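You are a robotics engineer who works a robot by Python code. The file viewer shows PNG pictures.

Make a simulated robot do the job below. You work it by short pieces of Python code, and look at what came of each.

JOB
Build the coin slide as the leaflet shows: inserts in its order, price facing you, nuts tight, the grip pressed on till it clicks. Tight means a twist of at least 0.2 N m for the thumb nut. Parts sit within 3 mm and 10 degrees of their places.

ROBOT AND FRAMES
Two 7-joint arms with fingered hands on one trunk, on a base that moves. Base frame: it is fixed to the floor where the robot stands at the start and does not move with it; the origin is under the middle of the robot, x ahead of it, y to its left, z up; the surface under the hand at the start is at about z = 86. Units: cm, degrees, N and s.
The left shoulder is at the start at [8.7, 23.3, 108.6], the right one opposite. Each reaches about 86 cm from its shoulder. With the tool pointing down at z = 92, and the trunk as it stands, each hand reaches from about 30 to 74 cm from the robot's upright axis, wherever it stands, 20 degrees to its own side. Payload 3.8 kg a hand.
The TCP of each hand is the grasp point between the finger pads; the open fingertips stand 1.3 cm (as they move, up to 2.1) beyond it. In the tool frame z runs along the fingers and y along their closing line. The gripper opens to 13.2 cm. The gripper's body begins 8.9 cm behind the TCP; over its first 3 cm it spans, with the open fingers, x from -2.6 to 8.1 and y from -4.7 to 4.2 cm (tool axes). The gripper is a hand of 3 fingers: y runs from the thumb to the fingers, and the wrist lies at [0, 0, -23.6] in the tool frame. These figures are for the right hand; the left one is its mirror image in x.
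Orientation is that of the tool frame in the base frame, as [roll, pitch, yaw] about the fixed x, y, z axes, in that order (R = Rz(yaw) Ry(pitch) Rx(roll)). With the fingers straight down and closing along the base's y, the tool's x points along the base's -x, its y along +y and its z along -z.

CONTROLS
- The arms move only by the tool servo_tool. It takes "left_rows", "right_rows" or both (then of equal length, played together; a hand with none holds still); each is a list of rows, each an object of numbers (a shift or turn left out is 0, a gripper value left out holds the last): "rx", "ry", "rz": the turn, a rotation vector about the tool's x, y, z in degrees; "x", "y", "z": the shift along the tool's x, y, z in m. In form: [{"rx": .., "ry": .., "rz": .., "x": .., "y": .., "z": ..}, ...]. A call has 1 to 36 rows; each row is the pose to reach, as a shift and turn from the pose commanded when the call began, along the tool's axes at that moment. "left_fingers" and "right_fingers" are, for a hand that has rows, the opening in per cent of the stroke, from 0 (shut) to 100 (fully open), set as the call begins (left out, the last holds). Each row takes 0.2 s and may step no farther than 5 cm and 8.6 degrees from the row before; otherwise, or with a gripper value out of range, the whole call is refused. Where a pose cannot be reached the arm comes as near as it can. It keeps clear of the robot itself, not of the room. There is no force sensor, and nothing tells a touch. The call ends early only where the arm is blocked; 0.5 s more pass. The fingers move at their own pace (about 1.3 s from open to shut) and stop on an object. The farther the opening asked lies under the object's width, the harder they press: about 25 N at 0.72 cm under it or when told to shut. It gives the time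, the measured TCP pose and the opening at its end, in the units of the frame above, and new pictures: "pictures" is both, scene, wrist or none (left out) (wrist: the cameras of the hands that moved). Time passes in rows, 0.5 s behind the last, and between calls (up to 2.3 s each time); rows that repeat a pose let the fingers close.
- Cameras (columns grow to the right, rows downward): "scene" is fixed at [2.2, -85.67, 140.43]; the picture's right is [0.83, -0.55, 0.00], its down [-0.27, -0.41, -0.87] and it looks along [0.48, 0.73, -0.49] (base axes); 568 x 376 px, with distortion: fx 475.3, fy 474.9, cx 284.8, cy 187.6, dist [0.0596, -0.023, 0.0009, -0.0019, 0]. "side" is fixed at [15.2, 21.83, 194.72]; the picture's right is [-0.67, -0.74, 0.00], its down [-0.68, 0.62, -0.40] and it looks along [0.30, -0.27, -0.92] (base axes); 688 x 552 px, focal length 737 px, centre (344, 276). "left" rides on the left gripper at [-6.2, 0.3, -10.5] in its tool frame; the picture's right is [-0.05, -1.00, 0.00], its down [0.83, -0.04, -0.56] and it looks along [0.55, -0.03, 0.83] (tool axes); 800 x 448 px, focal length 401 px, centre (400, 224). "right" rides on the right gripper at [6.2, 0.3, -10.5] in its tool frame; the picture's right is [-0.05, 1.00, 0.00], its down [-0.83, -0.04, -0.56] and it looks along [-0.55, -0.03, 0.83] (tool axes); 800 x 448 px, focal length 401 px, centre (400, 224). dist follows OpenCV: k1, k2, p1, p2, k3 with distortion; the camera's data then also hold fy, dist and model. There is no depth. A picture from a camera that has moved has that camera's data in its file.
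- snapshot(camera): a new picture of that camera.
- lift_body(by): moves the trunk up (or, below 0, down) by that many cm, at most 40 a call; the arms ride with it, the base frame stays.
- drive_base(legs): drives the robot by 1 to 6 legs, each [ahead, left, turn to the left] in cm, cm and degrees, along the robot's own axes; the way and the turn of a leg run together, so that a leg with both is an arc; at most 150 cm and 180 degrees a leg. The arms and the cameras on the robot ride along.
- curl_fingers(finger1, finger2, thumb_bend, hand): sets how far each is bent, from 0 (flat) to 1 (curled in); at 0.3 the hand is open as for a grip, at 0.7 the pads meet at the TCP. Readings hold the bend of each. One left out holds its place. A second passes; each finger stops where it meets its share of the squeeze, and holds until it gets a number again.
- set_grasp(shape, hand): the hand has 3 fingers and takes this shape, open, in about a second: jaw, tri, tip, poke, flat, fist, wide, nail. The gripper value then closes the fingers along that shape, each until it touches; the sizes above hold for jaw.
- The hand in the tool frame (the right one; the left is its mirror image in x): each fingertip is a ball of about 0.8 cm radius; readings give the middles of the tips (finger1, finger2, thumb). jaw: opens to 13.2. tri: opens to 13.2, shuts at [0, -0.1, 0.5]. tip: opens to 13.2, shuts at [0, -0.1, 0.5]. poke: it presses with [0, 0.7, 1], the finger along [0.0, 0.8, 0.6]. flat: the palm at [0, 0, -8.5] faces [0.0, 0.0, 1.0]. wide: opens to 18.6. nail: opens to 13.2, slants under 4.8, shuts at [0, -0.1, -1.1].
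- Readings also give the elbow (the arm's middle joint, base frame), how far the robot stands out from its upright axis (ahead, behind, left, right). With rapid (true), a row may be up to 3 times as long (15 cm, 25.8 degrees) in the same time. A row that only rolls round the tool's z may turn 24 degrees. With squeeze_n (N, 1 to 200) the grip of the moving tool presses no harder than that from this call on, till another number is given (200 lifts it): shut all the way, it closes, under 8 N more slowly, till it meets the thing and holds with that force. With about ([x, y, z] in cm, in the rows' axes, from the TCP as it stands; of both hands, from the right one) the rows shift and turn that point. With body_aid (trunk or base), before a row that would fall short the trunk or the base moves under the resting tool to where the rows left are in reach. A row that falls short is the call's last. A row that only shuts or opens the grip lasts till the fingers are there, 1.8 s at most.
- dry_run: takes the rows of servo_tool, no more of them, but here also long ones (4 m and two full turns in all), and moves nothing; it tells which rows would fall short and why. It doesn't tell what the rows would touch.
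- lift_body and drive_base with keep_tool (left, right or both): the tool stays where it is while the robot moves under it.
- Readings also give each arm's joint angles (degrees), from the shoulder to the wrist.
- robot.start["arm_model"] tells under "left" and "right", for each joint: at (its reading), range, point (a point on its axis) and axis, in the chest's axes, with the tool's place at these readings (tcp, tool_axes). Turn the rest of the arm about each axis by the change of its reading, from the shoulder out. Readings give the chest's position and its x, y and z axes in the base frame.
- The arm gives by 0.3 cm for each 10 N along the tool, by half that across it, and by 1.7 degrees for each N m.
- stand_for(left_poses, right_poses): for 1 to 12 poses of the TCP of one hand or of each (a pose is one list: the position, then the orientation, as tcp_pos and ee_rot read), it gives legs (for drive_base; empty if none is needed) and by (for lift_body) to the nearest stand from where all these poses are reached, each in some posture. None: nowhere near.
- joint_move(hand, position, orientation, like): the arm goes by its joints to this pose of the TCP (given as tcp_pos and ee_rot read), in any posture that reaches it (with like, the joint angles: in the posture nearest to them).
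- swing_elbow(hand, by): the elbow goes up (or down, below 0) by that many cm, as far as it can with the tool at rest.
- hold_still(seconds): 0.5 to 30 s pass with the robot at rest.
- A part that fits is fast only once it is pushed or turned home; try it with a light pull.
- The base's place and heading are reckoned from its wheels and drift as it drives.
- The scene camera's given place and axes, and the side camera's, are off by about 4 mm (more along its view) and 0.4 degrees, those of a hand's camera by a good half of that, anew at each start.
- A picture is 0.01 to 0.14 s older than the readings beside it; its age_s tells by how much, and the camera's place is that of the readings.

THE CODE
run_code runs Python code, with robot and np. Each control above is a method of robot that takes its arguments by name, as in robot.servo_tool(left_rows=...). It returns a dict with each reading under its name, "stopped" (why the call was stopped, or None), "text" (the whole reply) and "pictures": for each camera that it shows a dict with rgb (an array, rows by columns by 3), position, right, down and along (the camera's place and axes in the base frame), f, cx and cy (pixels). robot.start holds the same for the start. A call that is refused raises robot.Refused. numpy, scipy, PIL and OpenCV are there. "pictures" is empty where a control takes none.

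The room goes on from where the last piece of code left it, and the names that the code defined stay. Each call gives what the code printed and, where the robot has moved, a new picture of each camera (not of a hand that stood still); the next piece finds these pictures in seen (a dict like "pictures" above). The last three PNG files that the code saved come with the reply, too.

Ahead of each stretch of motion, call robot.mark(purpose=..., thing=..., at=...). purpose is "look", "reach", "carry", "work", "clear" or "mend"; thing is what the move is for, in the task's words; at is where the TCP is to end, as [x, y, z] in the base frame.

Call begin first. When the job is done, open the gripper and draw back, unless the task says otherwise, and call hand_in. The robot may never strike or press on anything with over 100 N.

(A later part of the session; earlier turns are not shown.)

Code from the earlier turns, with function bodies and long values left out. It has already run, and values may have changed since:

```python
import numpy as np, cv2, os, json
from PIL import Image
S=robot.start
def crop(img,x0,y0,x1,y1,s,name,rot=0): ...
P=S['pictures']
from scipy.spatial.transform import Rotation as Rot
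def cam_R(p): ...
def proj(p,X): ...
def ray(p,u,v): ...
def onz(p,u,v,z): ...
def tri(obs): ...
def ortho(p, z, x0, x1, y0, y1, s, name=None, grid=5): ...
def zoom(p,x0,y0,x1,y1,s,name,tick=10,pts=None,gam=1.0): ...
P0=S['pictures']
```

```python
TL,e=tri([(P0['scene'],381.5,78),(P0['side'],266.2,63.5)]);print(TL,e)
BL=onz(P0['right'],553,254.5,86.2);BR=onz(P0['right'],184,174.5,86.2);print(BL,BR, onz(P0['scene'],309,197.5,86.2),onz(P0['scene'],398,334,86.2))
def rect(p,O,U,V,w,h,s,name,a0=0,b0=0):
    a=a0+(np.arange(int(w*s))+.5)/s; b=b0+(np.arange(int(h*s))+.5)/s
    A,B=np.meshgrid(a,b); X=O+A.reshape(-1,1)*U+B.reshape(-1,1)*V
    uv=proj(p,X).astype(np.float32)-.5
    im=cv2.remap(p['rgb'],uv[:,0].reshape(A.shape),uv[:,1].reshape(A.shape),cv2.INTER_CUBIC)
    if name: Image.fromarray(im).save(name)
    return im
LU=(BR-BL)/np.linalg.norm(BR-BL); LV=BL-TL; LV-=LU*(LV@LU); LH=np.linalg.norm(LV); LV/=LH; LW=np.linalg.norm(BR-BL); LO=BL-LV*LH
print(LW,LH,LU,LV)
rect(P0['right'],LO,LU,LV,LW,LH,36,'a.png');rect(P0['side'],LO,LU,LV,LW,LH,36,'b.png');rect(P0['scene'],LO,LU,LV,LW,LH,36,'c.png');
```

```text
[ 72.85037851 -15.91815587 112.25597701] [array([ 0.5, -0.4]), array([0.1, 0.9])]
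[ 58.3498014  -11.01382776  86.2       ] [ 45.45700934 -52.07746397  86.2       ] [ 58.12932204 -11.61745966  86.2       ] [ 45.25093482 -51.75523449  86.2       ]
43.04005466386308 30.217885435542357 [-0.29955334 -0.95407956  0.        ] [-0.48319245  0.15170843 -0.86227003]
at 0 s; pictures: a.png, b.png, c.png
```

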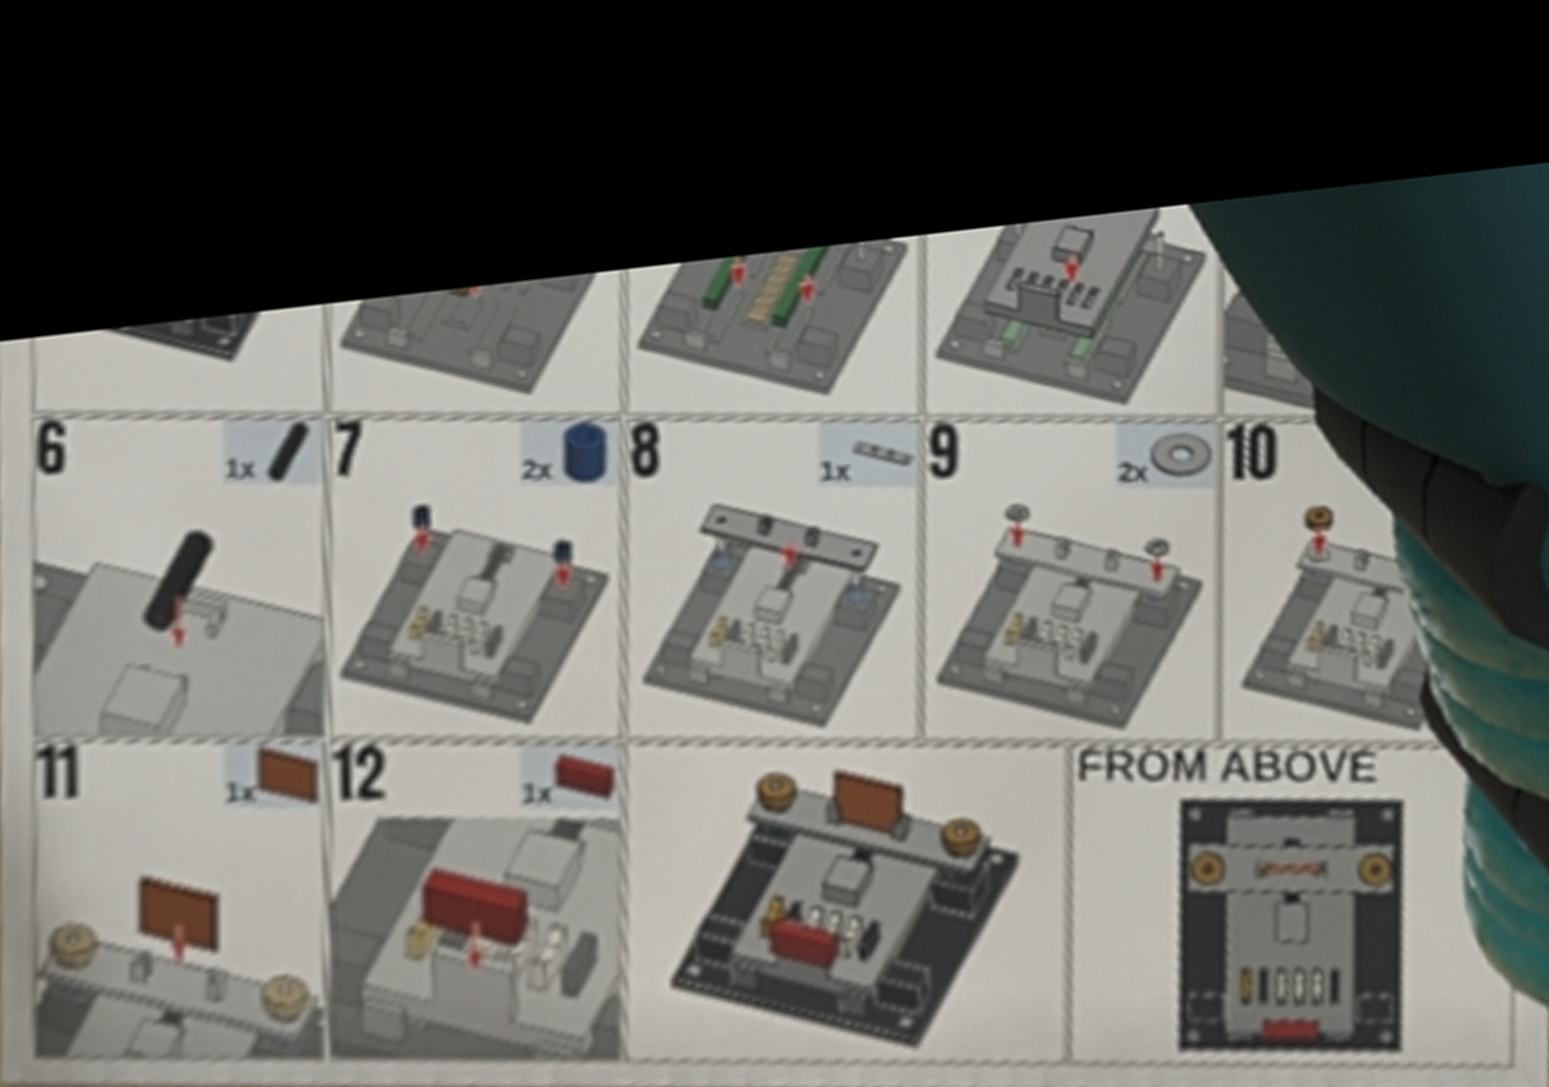

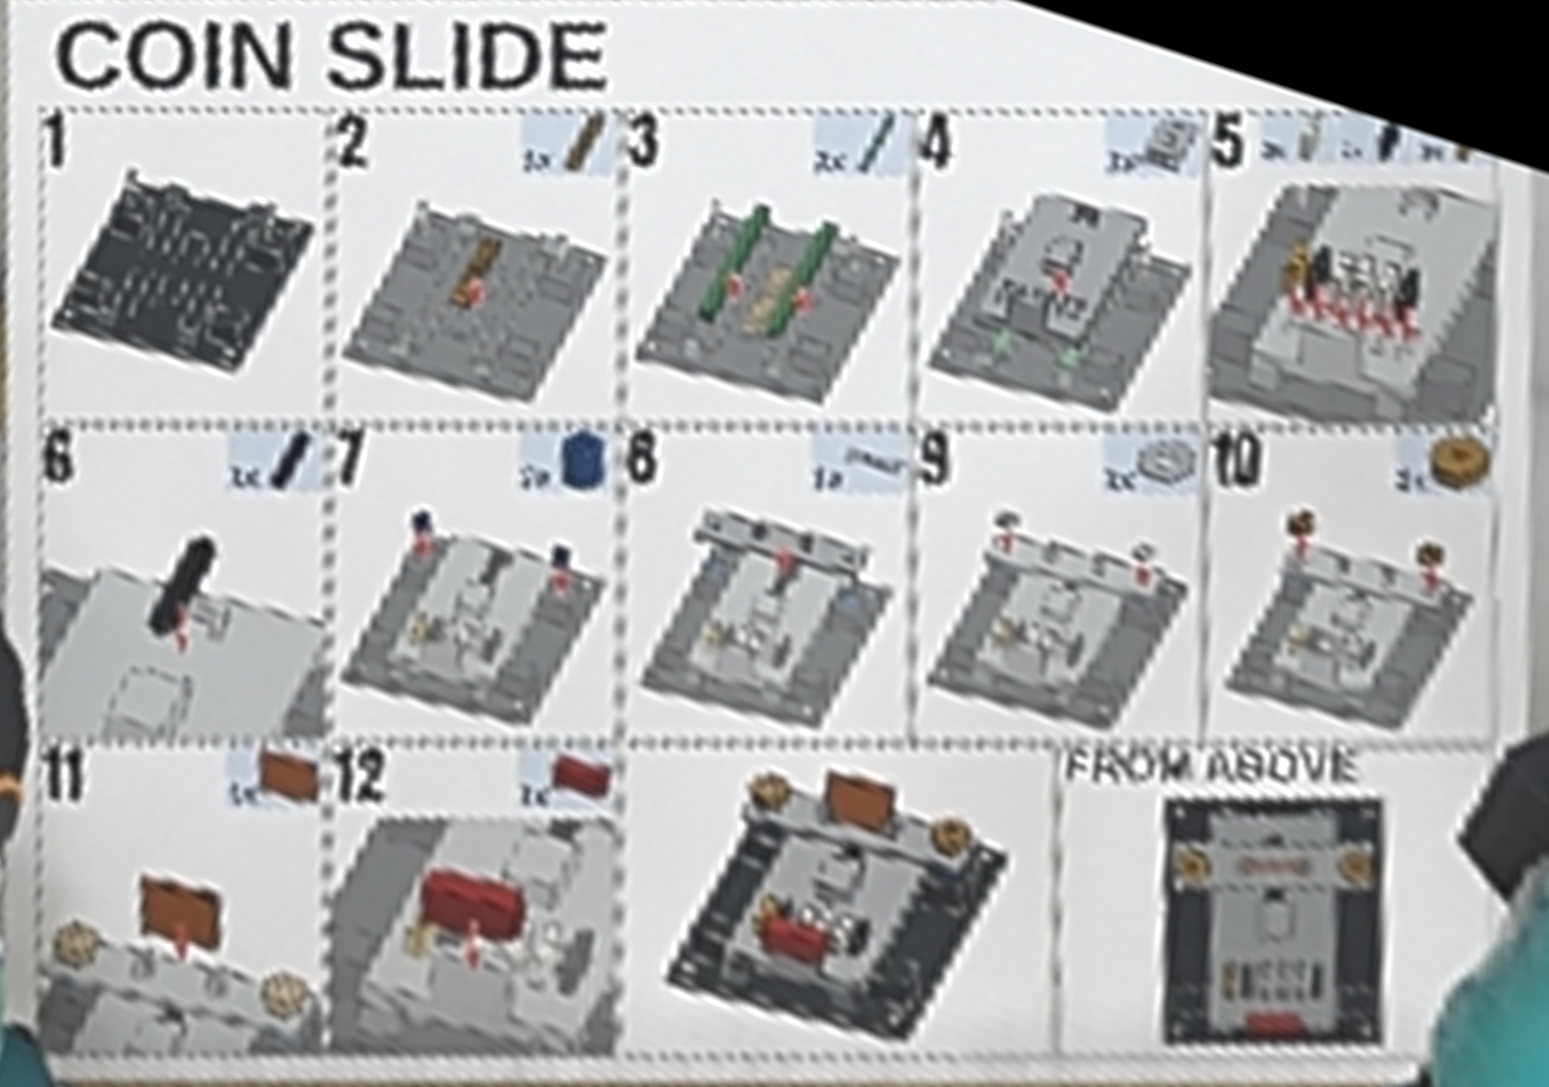

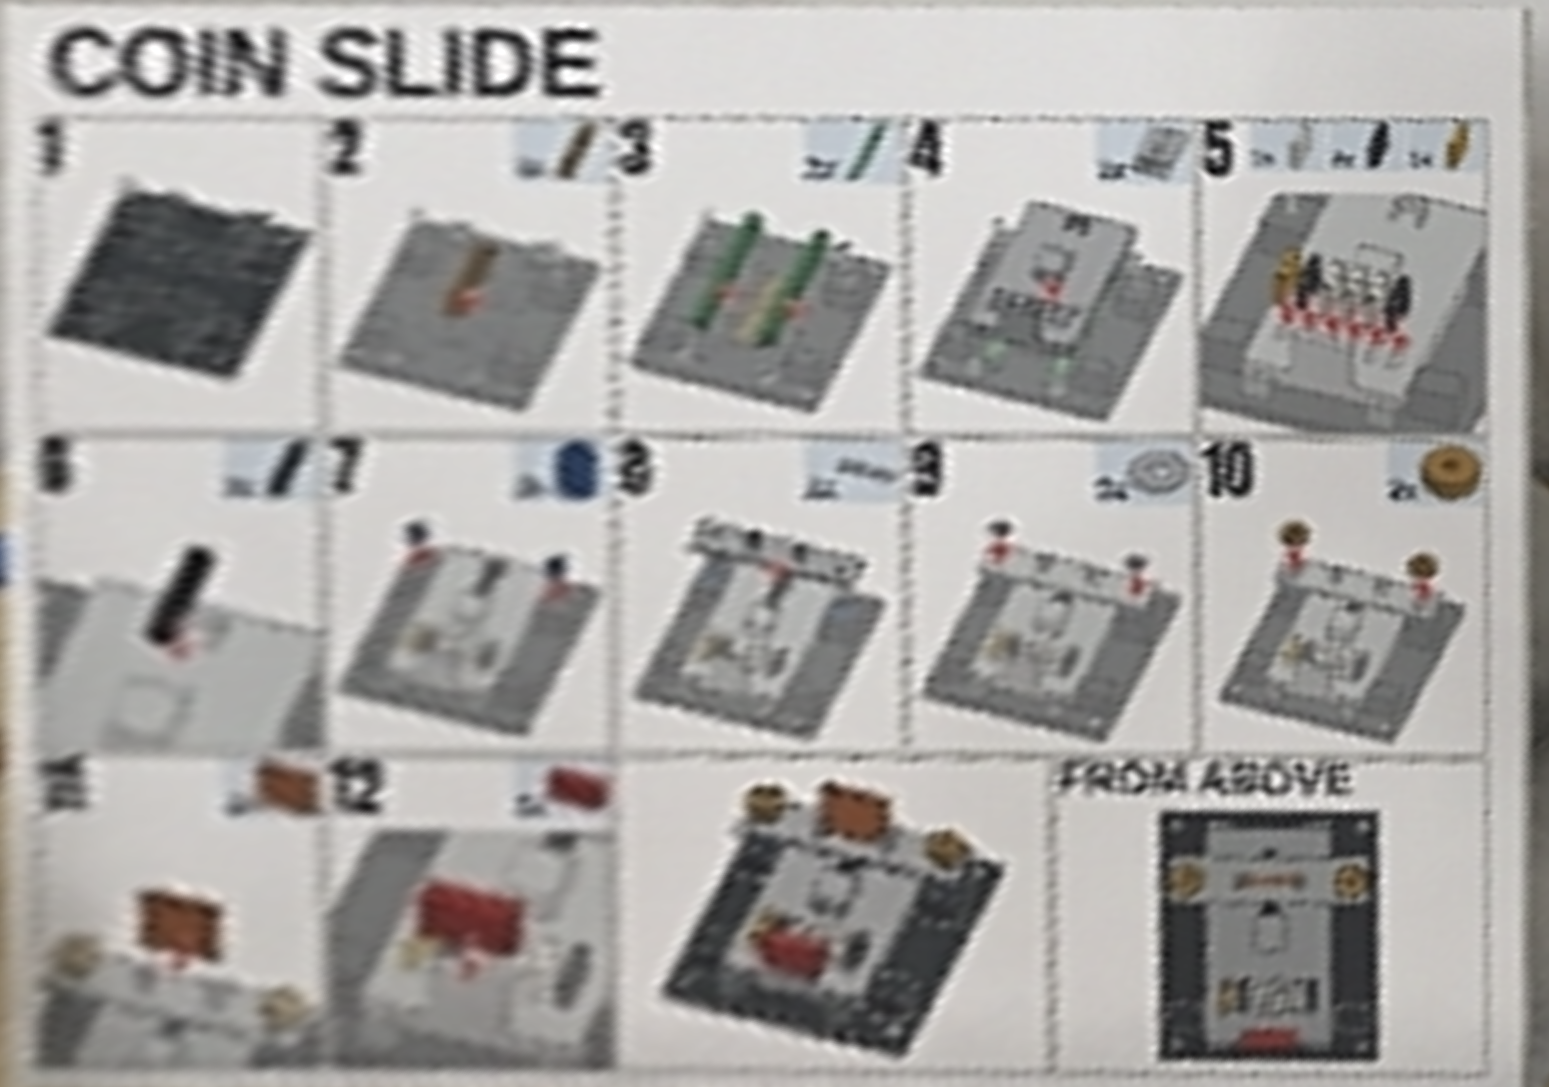

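```python
zoom(P0['right'],220,0,640,240,3.5,'a.png',tick=20,gam=0.8)
zoom(P0['right'],540,0,800,400,3,'b.png',tick=20,gam=0.7)
zoom(P0['left'],0,0,200,220,5,'c.png',tick=10,gam=0.8);
```

```text
at 0 s; pictures: a.png, b.png, c.png
```

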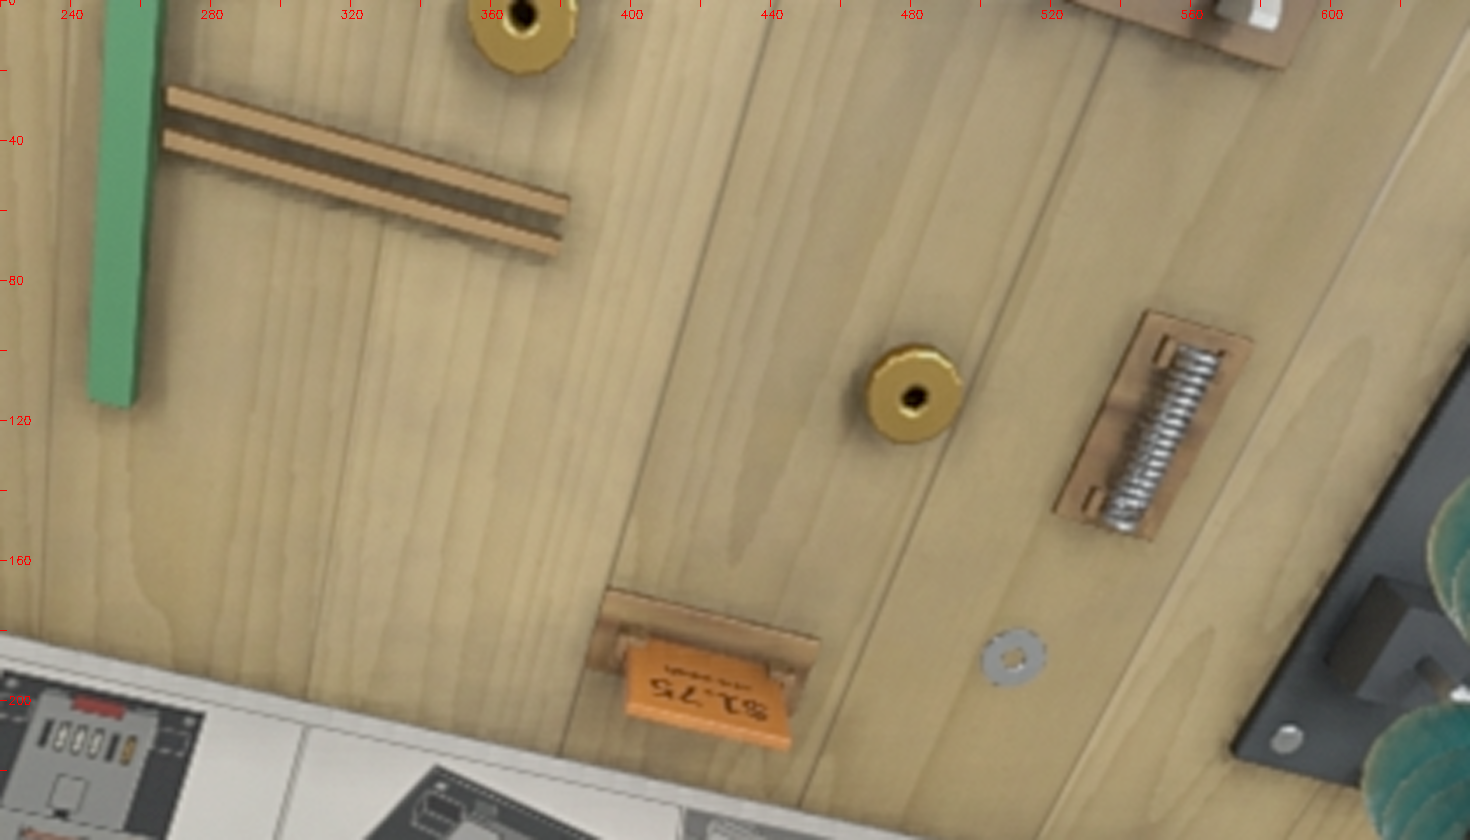

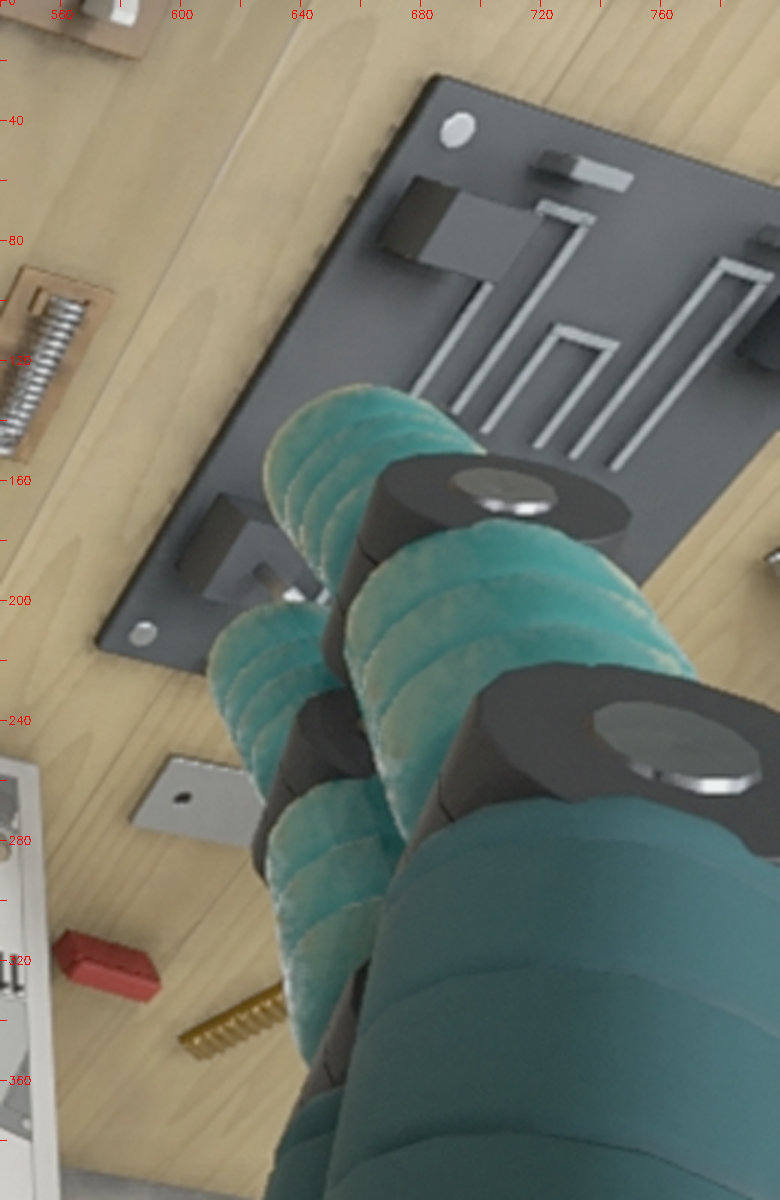

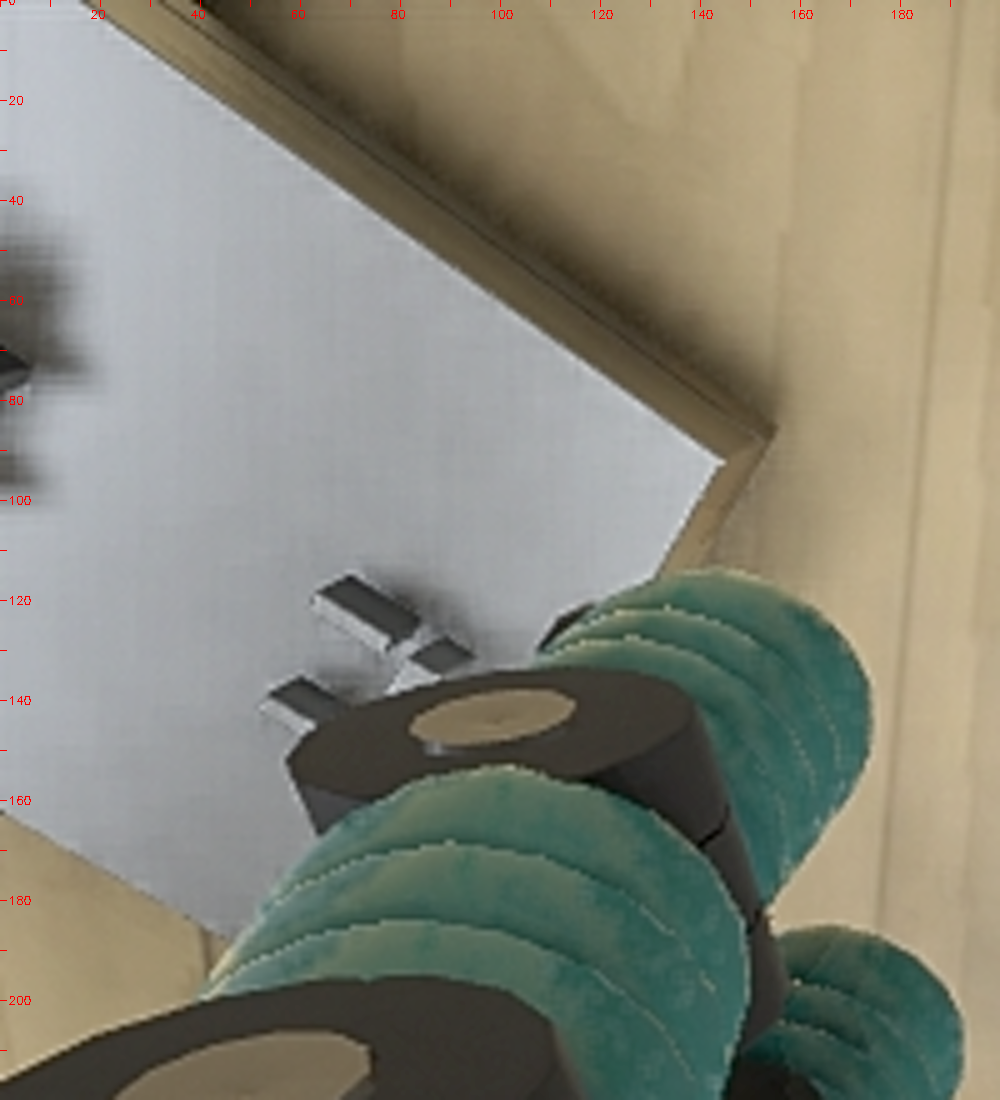

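```python
np.set_printoptions(precision=2,suppress=True,linewidth=150)
L,R_,SD,SC=P0['left'],P0['right'],P0['side'],P0['scene']
zoom(SD,230,255,400,425,7,'a.png',gam=0.8)
zoom(L,640,90,800,400,4,'b.png',gam=0.8)
zoom(SC,180,140,300,220,11,'c.png',gam=0.7);
```

```text
at 0 s; pictures: a.png, b.png, c.png
```

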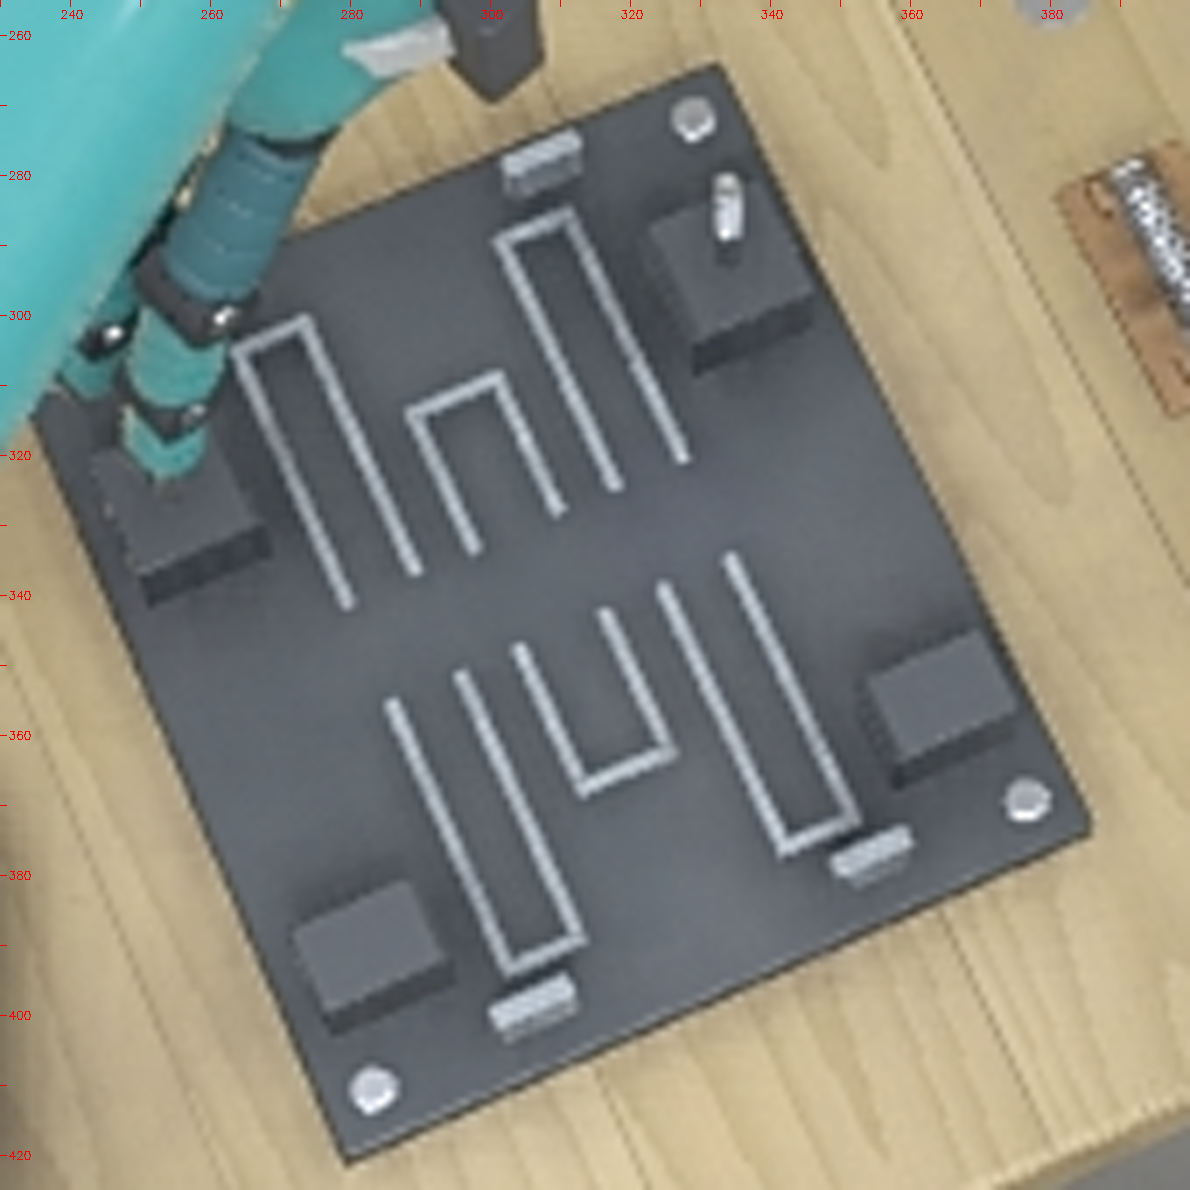

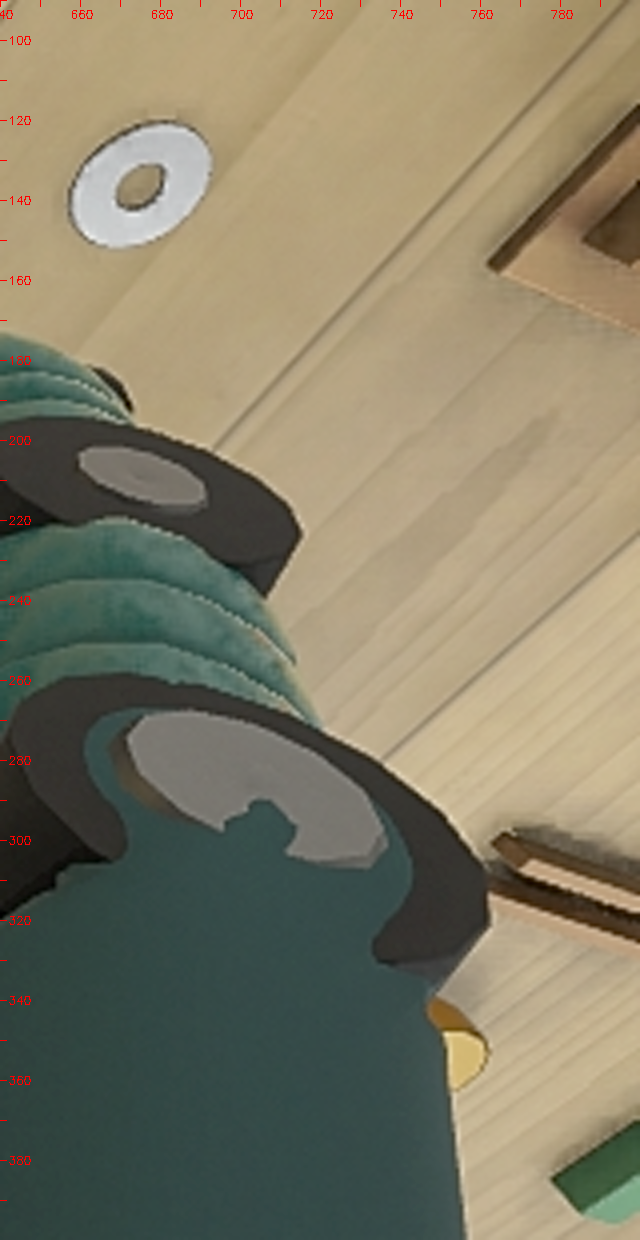

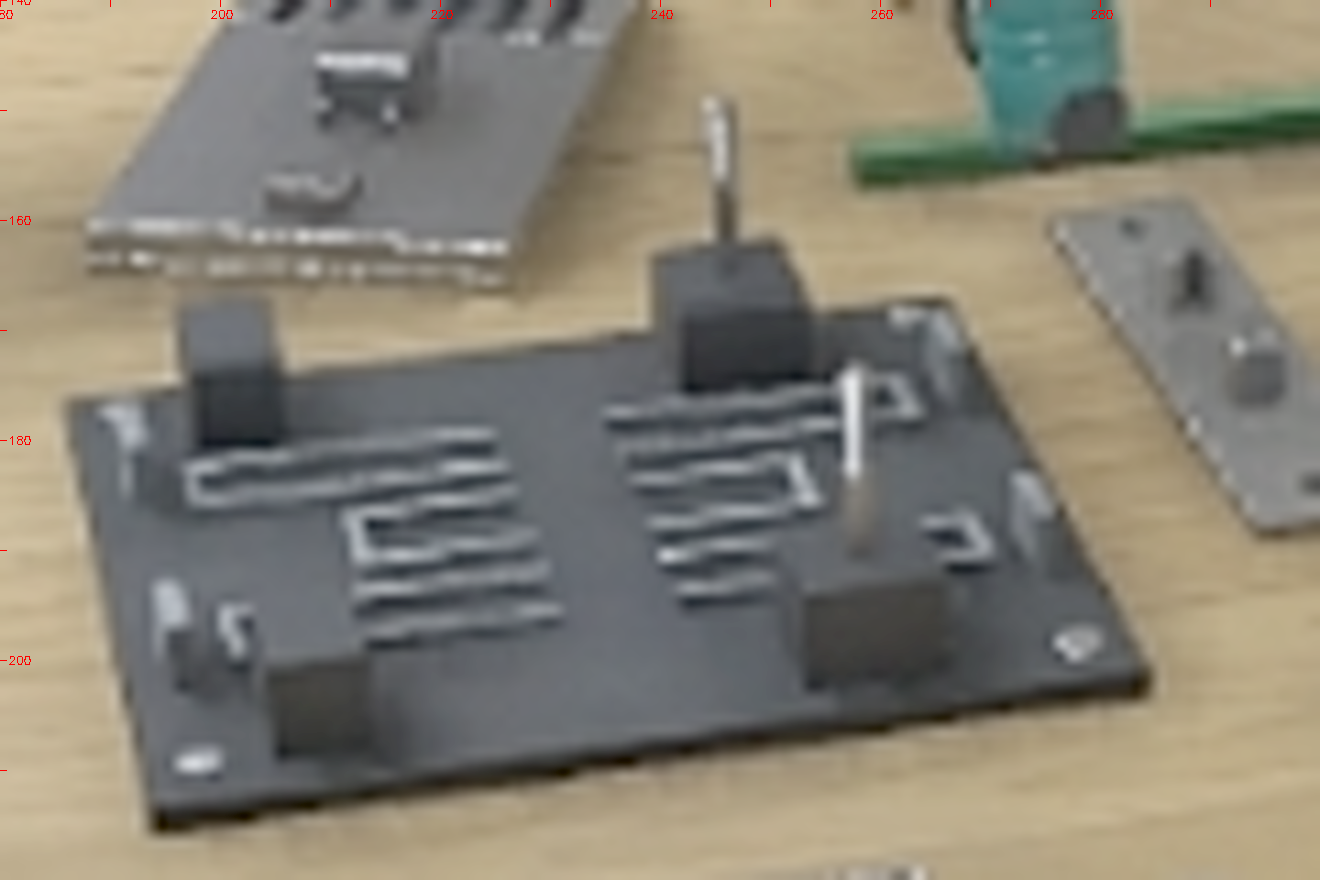

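```python
from scipy.optimize import least_squares
VIEWS={}   # id -> dict(cam, pic, epoch)
OBS=[]     # (view, point, u, v, sigma)
CAL={c:np.zeros(6) for c in ['left','right','side','scene']}
def fixcam(p,cal):
    R=cam_R(p); U,_,Vt=np.linalg.svd(R); R=U@Vt
    R2=Rot.from_rotvec(np.radians(cal[3:])).as_matrix()@R
    q=dict(p); q['position']=np.array(p['position'])+R.T@cal[:3]; q['right'],q['down'],q['along']=R2
    return q
for c in CAL: VIEWS['0'+c]=dict(cam=c,pic=P0[c])
def add(view,d,sig=0.6):
    global OBS
    OBS=[o for o in OBS if not(o[0]==view and o[1] in d)]
    for k,(u,v) in d.items(): OBS.append((view,k,u,v,sig))
def Z(x0,y0,s,d): return {k:(x0+u/s,y0+v/s) for k,(u,v) in d.items()}
add('0side',Z(230,255,7,dict(sRR=(692,118),sFR=(1026,800),sFL=(374,1089),studR=(727,186),r1=(240,352),r2=(303,323),r3=(414,415),r4=(497,378),r5=(501,243),r6=(568,214),f1=(511,970),f2=(579,939),f3=(584,790),f4=(669,750),f5=(785,850),f6=(853,819))),0.4)
add('0side',Z(350,180,5,dict(washR=(152,365),nut1=(430,459),nut2=(857,474))),0.4)
add('0left',Z(180,0,3,dict(sRR=(1113,248),studR=(1029,599),studL=(156,285),r1=(473,52),r2=(567,94),r3=(587,291),r4=(689,331),r5=(827,200),r6=(908,236),f1=(287,752),f2=(355,771),f3=(449,690),f4=(535,717),f5=(551,829),f6=(613,847))))
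add('0left',Z(640,90,4,dict(washR=(141,186))))
add('0right',Z(540,0,3,dict(sFR=(457,129),sRR=(143,633),f6=(542,205),f5=(588,219),f4=(561,330),f3=(611,345),f2=(723,263),f1=(768,277))))
add('0right',Z(220,0,3.5,dict(washR=(1013,657),nut1=(914,398),nut2=(522,14))))
add('0scene',Z(180,140,11,dict(sFR=(198,760),sRR=(1078,641),studR=(853,369),studL=(716,103),f1=(192,468),f2=(199,500),f3=(352,515),f4=(364,556),r3=(792,459),r4=(811,499),r2=(914,413),r5=(972,519),r6=(986,549))),0.6)
add('0scene',Z(160,90,5,dict(washR=(646,663),nut1=(512,751),nut2=(416,985))),0.5)
PTS={}
def V(i): return fixcam(VIEWS[i]['pic'],CAL[VIEWS[i]['cam']])
def BA(verbose=True):
    names=sorted({o[1] for o in OBS if sum(1 for q in OBS if q[1]==o[1])>1})
    cams=list(CAL); X0=[tri([(V(o[0]),o[2],o[3]) for o in OBS if o[1]==n])[0] for n in names]
    x0=np.concatenate([np.concatenate([CAL[c] for c in cams]),np.ravel(X0)])
    pri={'left':[.15]*3+[.2]*3,'right':[.15]*3+[.2]*3,'side':[.3,.3,.6,.3,.3,.3],'scene':[.3,.3,.6,.3,.3,.3]}
    byv={}
    for o in OBS:
        if o[1] in names: byv.setdefault(o[0],[]).append(o)
    def f(x):
        cal={c:x[6*i:6*i+6] for i,c in enumerate(cams)}; X=x[6*len(cams):].reshape(-1,3); r=[]
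        for v,os_ in byv.items():
            p=fixcam(VIEWS[v]['pic'],cal[VIEWS[v]['cam']])
            uv=proj(p,X[[names.index(o[1]) for o in os_]])
            r.append(((uv-np.array([o[2:4] for o in os_]))/np.array([[o[4]] for o in os_])).ravel())
        for c in cams: r.append(cal[c]/pri[c])
        return np.concatenate(r)
    s=least_squares(f,x0,loss='soft_l1',f_scale=2)
    for i,c in enumerate(cams): CAL[c]=s.x[6*i:6*i+6]
    for n,X in zip(names,s.x[6*len(cams):].reshape(-1,3)): PTS[n]=X
    if verbose:
        print('rms',np.sqrt(np.mean(s.fun**2)))
        for c in cams: print(c,CAL[c])
BA()
for n,X in PTS.items(): print(n,X)
for nm,pos in dict(rack=[73.5,2.3,87],railL=[68,12,87],sp1=[79.5,18.7,87],sp2=[84.5,8.7,87],w=[86,16,87],slide=[53,24,88],plate=[46,1,90]).items():
    print(nm,robot.stand_for(left_poses=[pos+[180,0,162.6]]))
for nm,pos in dict(rail=[33,-41,87],ins=[30,-14,88],ins6=[25,-32,88],plate=[46,1,90]).items():
    print(nm,robot.stand_for(right_poses=[pos+[180,0,162.6]]))
```

```text
rms 0.3034290285132119
left [-0.04  0.1  -0.06  0.04  0.03  0.02]
right [-0.01 -0.03  0.16 -0.02  0.18  0.08]
side [ 0.07 -0.05 -0.3   0.04 -0.19 -0.21]
scene [ 0.04 -0.01 -0.21 -0.05  0.03  0.11]
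f1 [39.54  7.49 87.13]
f2 [39.05  5.97 87.11]
f3 [41.47  3.67 87.08]
f4 [40.87  1.76 87.19]
f5 [37.52  1.37 87.11]
f6 [37.04 -0.16 87.13]
nut1 [ 40.02 -21.22  87.36]
nut2 [ 30.44 -30.9   87.36]
r1 [54.32  2.69 87.03]
r2 [53.79  1.14 87.13]
r3 [50.5   0.74 87.05]
r4 [49.88 -1.17 87.14]
r5 [52.31 -3.45 87.02]
r6 [51.79 -4.96 87.12]
sFR [34.86 -3.25 86.87]
sRR [51.72 -8.74 86.87]
studL [52.02  6.24 92.97]
studR [47.92 -6.45 93.14]
washR [ 48.8  -17.41  86.09]
rack {'stopped': None, 'text': 'legs: [[7.5, 0.0, 0.0], [0.0, 0.0, -30.0]]\nby: 0.0', 'legs': [[7.5, 0.0, 0.0], [0.0, 0.0, -30.0]], 'by': 0.0, 'pictures': {}}
railL {'stopped': None, 'text': 'legs: [[15.0, 7.5, 0.0]]\nby: 0.0', 'legs': [[15.0, 7.5, 0.0]], 'by': 0.0, 'pictures': {}}
sp1 {'stopped': None, 'text': 'legs: [[15.0, 7.5, 0.0], [0.0, 0.0, -15.0]]\nby: 0.0', 'legs': [[15.0, 7.5, 0.0], [0.0, 0.0, -15.0]], 'by': 0.0, 'pictures': {}}
sp2 {'stopped': None, 'text': 'legs: [[22.5, 0.0, 0.0], [0.0, 0.0, -30.0]]\nby: 10.0', 'legs': [[22.5, 0.0, 0.0], [0.0, 0.0, -30.0]], 'by': 10.0, 'pictures': {}}
w {'stopped': None, 'text': 'legs: [[22.5, 0.0, 0.0], [0.0, 0.0, -30.0]]\nby: 10.0', 'legs': [[22.5, 0.0, 0.0], [0.0, 0.0, -30.0]], 'by': 10.0, 'pictures': {}}
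slide {'stopped': None, 'text': 'legs: []\nby: 0.0', 'legs': [], 'by': 0.0, 'pictures': {}}
plate {'stopped': None, 'text': 'legs: []\nby: 0.0', 'legs': [], 'by': 0.0, 'pictures': {}}
rail {'stopped': None, 'text': 'legs: []\nby: 0.0', 'legs': [], 'by': 0.0, 'pictures': {}}
ins {'stopped': None, 'text': 'legs: []\nby: 0.0', 'legs': [], 'by': 0.0, 'pictures': {}}
ins6 {'stopped': None, 'text': 'legs: []\nby: 10.0', 'legs': [], 'by': 10.0, 'pictures': {}}
plate {'stopped': None, 'text': 'legs: []\nby: -10.0', 'legs': [], 'by': -10.0, 'pictures': {}}
at 0 s; pictures: scene, side
```

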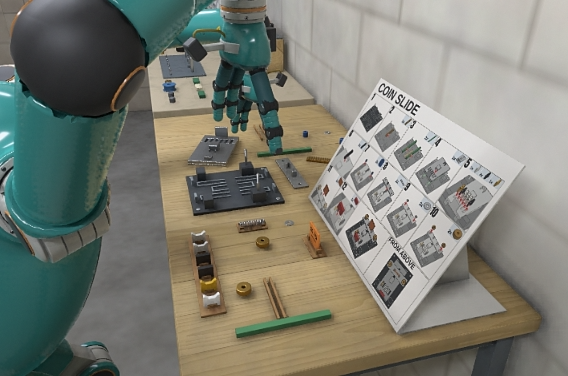

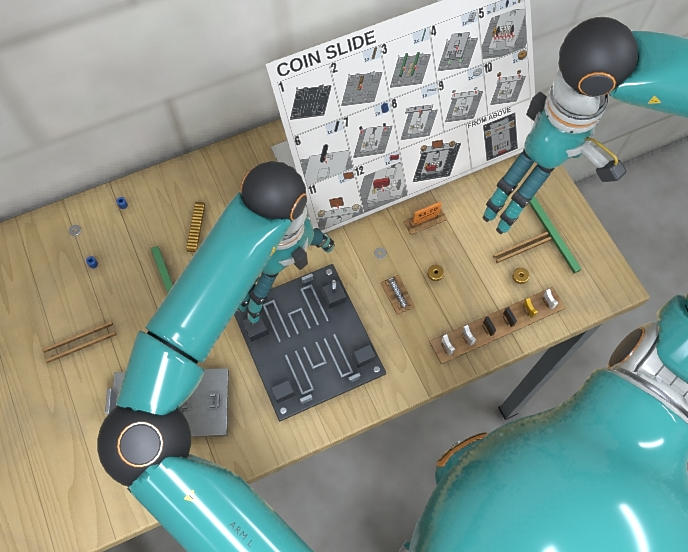

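```python
AM=S['arm_model']
def fk(hand,q,full=False):
    m=AM[hand]; T=np.eye(4); pts=[]; axs=[]
    for i in range(7):
        a=np.array(m['axis'][i]);a=a/np.linalg.norm(a); p=np.array(m['point'][i])
        pts.append(T[:3,:3]@p+T[:3,3]); axs.append(T[:3,:3]@a)
        Ri=Rot.from_rotvec(a*np.radians(q[i]-m['at'][i])).as_matrix()
        Ti=np.eye(4);Ti[:3,:3]=Ri;Ti[:3,3]=p-Ri@p; T=T@Ti
    pos=T[:3,:3]@np.array(m['tcp'])+T[:3,3]; Rm=T[:3,:3]@np.array(m['tool_axes']).T
    return (pos,Rm,np.array(pts),np.array(axs)) if full else (pos,Rm)
def chest(r): return np.array(r['chest position']),np.array(r['chest axes']).T
cp,cR=chest(S)
for h in ['left','right']:
    p,Rm,pts,axs=fk(h,S[h+'_joint angles'],True)
    print(h,cp+cR@p,Rot.from_matrix(cR@Rm).as_euler('xyz',degrees=True)); print(cp+pts@cR.T)
def eul(e): return Rot.from_euler('xyz',e,degrees=True).as_matrix()
def ik(hand,pos,Rm,ch,q0,wq=0.002,margin=3):
    cp,cR=ch; pt=cR.T@(np.array(pos)-cp); Rt=cR.T@Rm; rg=np.array(AM[hand]['range']); lo,hi=rg[:,0]+margin,rg[:,1]-margin
    q0=np.clip(np.array(q0,float),lo+1e-3,hi-1e-3)
    def f(q):
        p,R=fk(hand,q); return np.concatenate([p-pt,Rot.from_matrix(R@Rt.T).as_rotvec()*30,(q-q0)*wq])
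    def J(q):
        p,R,pts,axs=fk(hand,q,True); k=np.pi/180
        return np.vstack([np.cross(axs,p-pts).T*k,axs.T*30*k,np.eye(7)*wq])
    s=least_squares(f,q0,J,bounds=(lo,hi),max_nfev=60)
    return s.x,np.linalg.norm(s.fun[:6])
def down(yaw): return eul([180,0,yaw])
def chest_at(x,y,hd,dz=0,ch0=(np.array([4.09,-0.15,107.4]),np.array(S['chest axes']).T)):
    Rz=eul([0,0,hd]); return np.array([x,y,dz])+Rz@np.array([4.09,0,107.4]),Rz@ch0[1]
print(ik('left',[68,12,87],down(162.6),chest(S),S['left_joint angles']))
print(ik('left',[73.5,2.3,87],down(135),chest(S),S['left_joint angles']))
# trunk outline
for (u,v) in [(432,490),(470,440),(520,410),(570,378),(600,368)]:
    print([onz(V('0side'),u,v,z) for z in (86,100,110)])
for (u,v) in [(98,250),(90,295),(70,335),(55,355),(115,365)]:
    o,d=ray(V('0scene'),u,v); print(o+d*(0-o[1])/d[1], o+d*(-10-o[1])/d[1])
print([onz(V('0side'),u,v,86) for u,v in [(650,298),(400,409),(260,477),(150,528)]])
```

```text
left [50.69 -0.6  98.76] [-179.97    0.1  -179.99]
[[  5.85  17.36 106.5 ]
 [  8.7   23.28 108.6 ]
 [ 17.81  25.2  111.2 ]
 [ 39.61  26.79 117.57]
 [ 44.98  18.65 119.63]
 [ 50.65  -0.58 122.39]
 [ 50.66  -0.58 116.89]]
right [ 33.5  -28.39 114.29] [-179.98    0.07 -180.  ]
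[[  5.85 -17.42 106.5 ]
 [  7.15 -24.2  106.3 ]
 [  7.18 -30.84 113.33]
 [  9.68 -45.1  130.89]
 [ 17.8  -40.81 134.77]
 [ 33.48 -28.39 137.92]
 [ 33.48 -28.4  132.42]]
(array([117.58,  33.56, -79.98,  39.32, -83.77,  90.11, -76.18]), np.float64(0.00294766168282638))
(array([ 121.28,   13.14,  -78.32,   10.95,  -86.35,   86.08, -111.3 ]), np.float64(4.599196340863371))
[array([16.7,  3. , 86. ]), array([ 16.5 ,   5.42, 100.  ]), array([ 16.35,   7.15, 110.  ])]
[array([17.94, -6.18, 86.  ]), array([ 17.58,  -2.58, 100.  ]), array([ 17.32,  -0.01, 110.  ])]
[array([ 15.97, -14.93,  86.  ]), array([ 15.86, -10.21, 100.  ]), array([ 15.78,  -6.84, 110.  ])]
[array([ 14.14, -24.22,  86.  ]), array([ 14.26, -18.3 , 100.  ]), array([ 14.35, -14.08, 110.  ])]
[array([ 12.06, -28.81,  86.  ]), array([ 12.45, -22.31, 100.  ]), array([ 12.73, -17.66, 110.  ])]
[14.29  0.   82.62] [ 12.87 -10.    89.37]
[10.92  0.   72.53] [  9.89 -10.    80.46]
[ 5.48  0.   64.4 ] [  5.09 -10.    73.27]
[ 1.88  0.   60.82] [  1.91 -10.    70.11]
[12.49  0.   50.78] [ 11.28 -10.    61.23]
[array([ 14.1 , -43.66,  86.  ]), array([28.21, -1.81, 86.  ]), array([34.75, 19.99, 86.  ]), array([39.82, 35.86, 86.  ])]
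at 0 s; pictures: none, as the robot has not moved
```

```python
sd,sc,rr,ll=V('0side'),V('0scene'),V('0right'),V('0left')
# plate frame
pk=[PTS[k] for k in ['f1','f2','f3','f4','f5','f6','r1','r2','r3','r4','r5','r6']]
PC=np.mean(pk,0); dv=np.mean(pk[6:],0)-np.mean(pk[:6],0); TH=np.degrees(np.arctan2(dv[1],dv[0])); print(PC,TH)
def toP(X): 
    X=np.array(X,float); return (X-[PC[0],PC[1],0])@eul([0,0,TH])
def frP(a): return np.array(a,float)@eul([0,0,TH]).T+[PC[0],PC[1],0]
for k in PTS: print(k,toP(PTS[k]))
z4=lambda u,v:(30+u/4,180+v/4); z5=lambda u,v:(160+u/5,90+v/5)
T={}
T['sp1']=tri([(sd,*z4(243,321)),(sc,*z5(727,208))]); T['sp2']=tri([(sd,*z4(364,83)),(sc,*z5(910,243))]); T['washL']=tri([(sd,*z4(180,201)),(sc,*z5(837,212))])
for k in T: print(k,T[k],toP(T[k][0]))
print('rack',onz(sd,*z4(680,92),86.8),onz(sd,*z4(646,281),86.8))
print('railL far',onz(sd,*z4(499,267),87),onz(sc,*z5(757,289),87),'near',onz(sc,*z5(489,316),87))
print('grip',onz(rr,540+110/3,975/3,87.5))
print('bridge holes',onz(sc,*z5(614,352),86.4),onz(sc,*z5(699,468),86.4),onz(rr,540+182/3,797/3,86.4))
print('slide',[onz(sd,*z4(u,v),87) for u,v in [(336,770),(793,756),(789,1020)]])
z5s=lambda u,v:(350+u/5,180+v/5)
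print('ins',[onz(sd,*z5s(u,v),88.3) for u,v in [(494,815),(597,770),(700,727),(803,680),(905,635),(1005,590)]])
print('railR',onz(sd,*z5s(1136,451),87),onz(rr,220+110/3.5,404/3.5,87))
```

```text
[45.67  1.26 87.1 ] -18.04101103842865
f1 [-7.77  4.03 87.13]
f2 [-7.75  2.43 87.11]
f3 [-4.75  0.99 87.08]
f4 [-4.72 -1.01 87.19]
f5 [-7.79 -2.42 87.11]
f6 [-7.77 -4.02 87.13]
nut1 [  1.59 -23.12  87.36]
nut2 [ -4.53 -35.29  87.36]
r1 [ 7.77  4.04 87.03]
r2 [ 7.75  2.4  87.13]
r3 [ 4.75  1.01 87.05]
r4 [ 4.76 -1.   87.14]
r5 [ 7.77 -2.42 87.02]
r6 [ 7.75 -4.02 87.12]
sFR [-8.89 -7.64 86.87]
sRR [ 8.85 -7.63 86.87]
studL [ 4.49  6.71 92.97]
studR [ 4.52 -6.64 93.14]
washR [  8.75 -16.78  86.09]
sp1 (array([78.76, 18.28, 87.44]), [array([0.2, 0.6]), array([ 0.3, -0.2])]) [26.19 26.44 87.44]
sp2 (array([84.33,  8.33, 87.49]), [array([0.2, 0.8]), array([ 0.4, -0.3])]) [34.57 18.7  87.49]
washL (array([85.95, 17.01, 85.98]), [array([0.2, 0.5]), array([ 0.2, -0.2])]) [33.42 27.45 85.98]
rack [75.66 -1.3  86.8 ] [69.69  5.13 86.8 ]
railL far [74.12  9.18 87.  ] [73.86  8.82 87.  ] near [59.88 13.87 87.  ]
grip [69.33 -6.79 87.5 ]
bridge holes [63.7   7.58 86.4 ] [60.1  -5.22 86.4 ] [60.09 -5.26 86.4 ]
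slide [array([61.29, 26.38, 87.  ]), array([50.05, 13.31, 87.  ]), array([42.39, 19.69, 87.  ])]
ins [array([ 30.18, -13.85,  88.3 ]), array([ 29.06, -17.21,  88.3 ]), array([ 27.89, -20.55,  88.3 ]), array([ 26.79, -24.02,  88.3 ]), array([ 25.66, -27.46,  88.3 ]), array([ 24.55, -30.89,  88.3 ])]
railR [ 25.   -38.27  87.  ] [ 39.22 -43.04  87.  ]
at 0 s; pictures: none, as the robot has not moved
```

```python
qL0=np.array(S['left_joint angles']); qR0=np.array(S['right_joint angles'])
seeds={'left':[qL0,np.array([100,60,-60,70,-60,90,0.])],'right':[qR0,-qL0*np.array([1,-1,1,-1,1,-1,1]),np.array([-20,100,40,90,20,90,0.])]}
for h in ['left','right']: print(AM[h]['axis'][0], AM[h]['range'])
# find mirror map
for sg in [[1,1,1,1,1,1,1],[1,1,-1,1,-1,1,-1],[1,1,-1,1,-1,1,1]]:
    print(sg,fk('right',qL0*sg)[0])
```

```text
[0.0, -0.9553, -0.2955] [[-66.0, 170.0], [-23.0, 147.0], [-147.0, 147.0], [2.0, 144.0], [-164.0, 164.0], [-115.0, 115.0], [-172.0, 172.0]]
[0.0, -0.9553, 0.2955] [[-66.0, 170.0], [-23.0, 147.0], [-147.0, 147.0], [2.0, 144.0], [-164.0, 164.0], [-115.0, 115.0], [-172.0, 172.0]]
[1, 1, 1, 1, 1, 1, 1] [45.52  0.53 13.28]
[1, 1, -1, 1, -1, 1, -1] [ 24.42 -66.03  16.25]
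[1, 1, -1, 1, -1, 1, 1] [ 24.42 -66.03  16.25]
at 0 s; pictures: none, as the robot has not moved
```

```python
SEED=[qL0,np.array([90,70,-40,90,-60,95,0.]),qR0]
def best(hand,pP,yawP,ch):
    b=None
    for q0 in SEED[:2]:
        q,e=ik(hand,frP(pP),down(yawP+TH),ch,q0)
        if b is None or e<b[1]-1e-2: b=(q,e)
        if e<0.02: break
    return b
keys=[('left','sp2',[34.6,18.7,87.5],180),('left','wash',[33.4,27.5,87],180),('left','rack',list(toP([72.7,1.9,87])),152),('left','ctr',[0,0,88],180),('left','slots',[-4,-3,90],270),('left','nutL',[4.5,6.7,93],180),('left','slide',list(toP([52,23,89])),248),
 ('right','ins1',list(toP([30.2,-13.9,88.3])),180),('right','ins1b',list(toP([30.2,-13.9,96])),90),('right','ins6',list(toP([24.5,-30.9,88.3])),90),('right','slot',[-4,3,90],90),('right','slot',[-4,3,98],270),('right','nutR',[4.5,-6.7,93],180),('right','price',[4.5,0,96],90),('right','railR',list(toP([32,-40.6,87])),180),('right','nutL',[4.5,6.7,95],180)]
for u0,v0,hd in [(-36,0,0),(-36,5,-15),(-36,5,-25),(-37,8,-25),(-36,10,-15),(-36,0,-25),(-38,5,-35)]:
    o=frP([u0,v0,0]); ch=chest_at(o[0],o[1],TH+hd)
    print((u0,v0,hd),' '.join(f"{n}:{best(h,p,y,ch)[1]:.1f}" for h,n,p,y in keys))
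```

```text
(-36, 0, 0) sp2:0.0 wash:0.0 rack:0.0 ctr:0.0 slots:0.0 nutL:0.0 slide:0.0 ins1:3.5 ins1b:4.0 ins6:1.0 slot:0.0 slot:0.0 nutR:0.0 price:0.0 railR:0.0 nutL:0.0
(-36, 5, -15) sp2:0.0 wash:0.0 rack:0.0 ctr:0.0 slots:0.0 nutL:0.0 slide:3.0 ins1:1.6 ins1b:0.0 ins6:0.0 slot:0.0 slot:0.0 nutR:0.0 price:0.0 railR:0.0 nutL:0.0
(-36, 5, -25) sp2:0.0 wash:0.0 rack:0.0 ctr:0.0 slots:0.0 nutL:0.0 slide:3.9 ins1:0.0 ins1b:0.0 ins6:0.0 slot:0.0 slot:0.0 nutR:0.0 price:0.0 railR:0.0 nutL:0.0
(-37, 8, -25) sp2:0.0 wash:0.0 rack:0.0 ctr:0.0 slots:0.0 nutL:0.0 slide:2.8 ins1:0.0 ins1b:0.0 ins6:0.0 slot:0.0 slot:0.0 nutR:0.0 price:0.0 railR:0.0 nutL:0.0
(-36, 10, -15) sp2:0.0 wash:0.0 rack:0.0 ctr:0.0 slots:0.0 nutL:0.0 slide:2.4 ins1:1.0 ins1b:0.0 ins6:0.0 slot:0.0 slot:0.0 nutR:0.0 price:0.0 railR:0.0 nutL:0.0
(-36, 0, -25) sp2:0.0 wash:0.0 rack:0.0 ctr:0.3 slots:0.4 nutL:0.0 slide:5.5 ins1:0.0 ins1b:0.0 ins6:0.0 slot:0.0 slot:0.0 nutR:0.0 price:0.0 railR:0.0 nutL:0.0
(-38, 5, -35) sp2:0.0 wash:0.0 rack:0.0 ctr:0.0 slots:0.0 nutL:0.0 slide:5.0 ins1:0.0 ins1b:0.0 ins6:0.0 slot:0.0 slot:0.0 nutR:0.0 price:0.0 railR:0.0 nutL:0.0
at 0 s; pictures: none, as the robot has not moved
```

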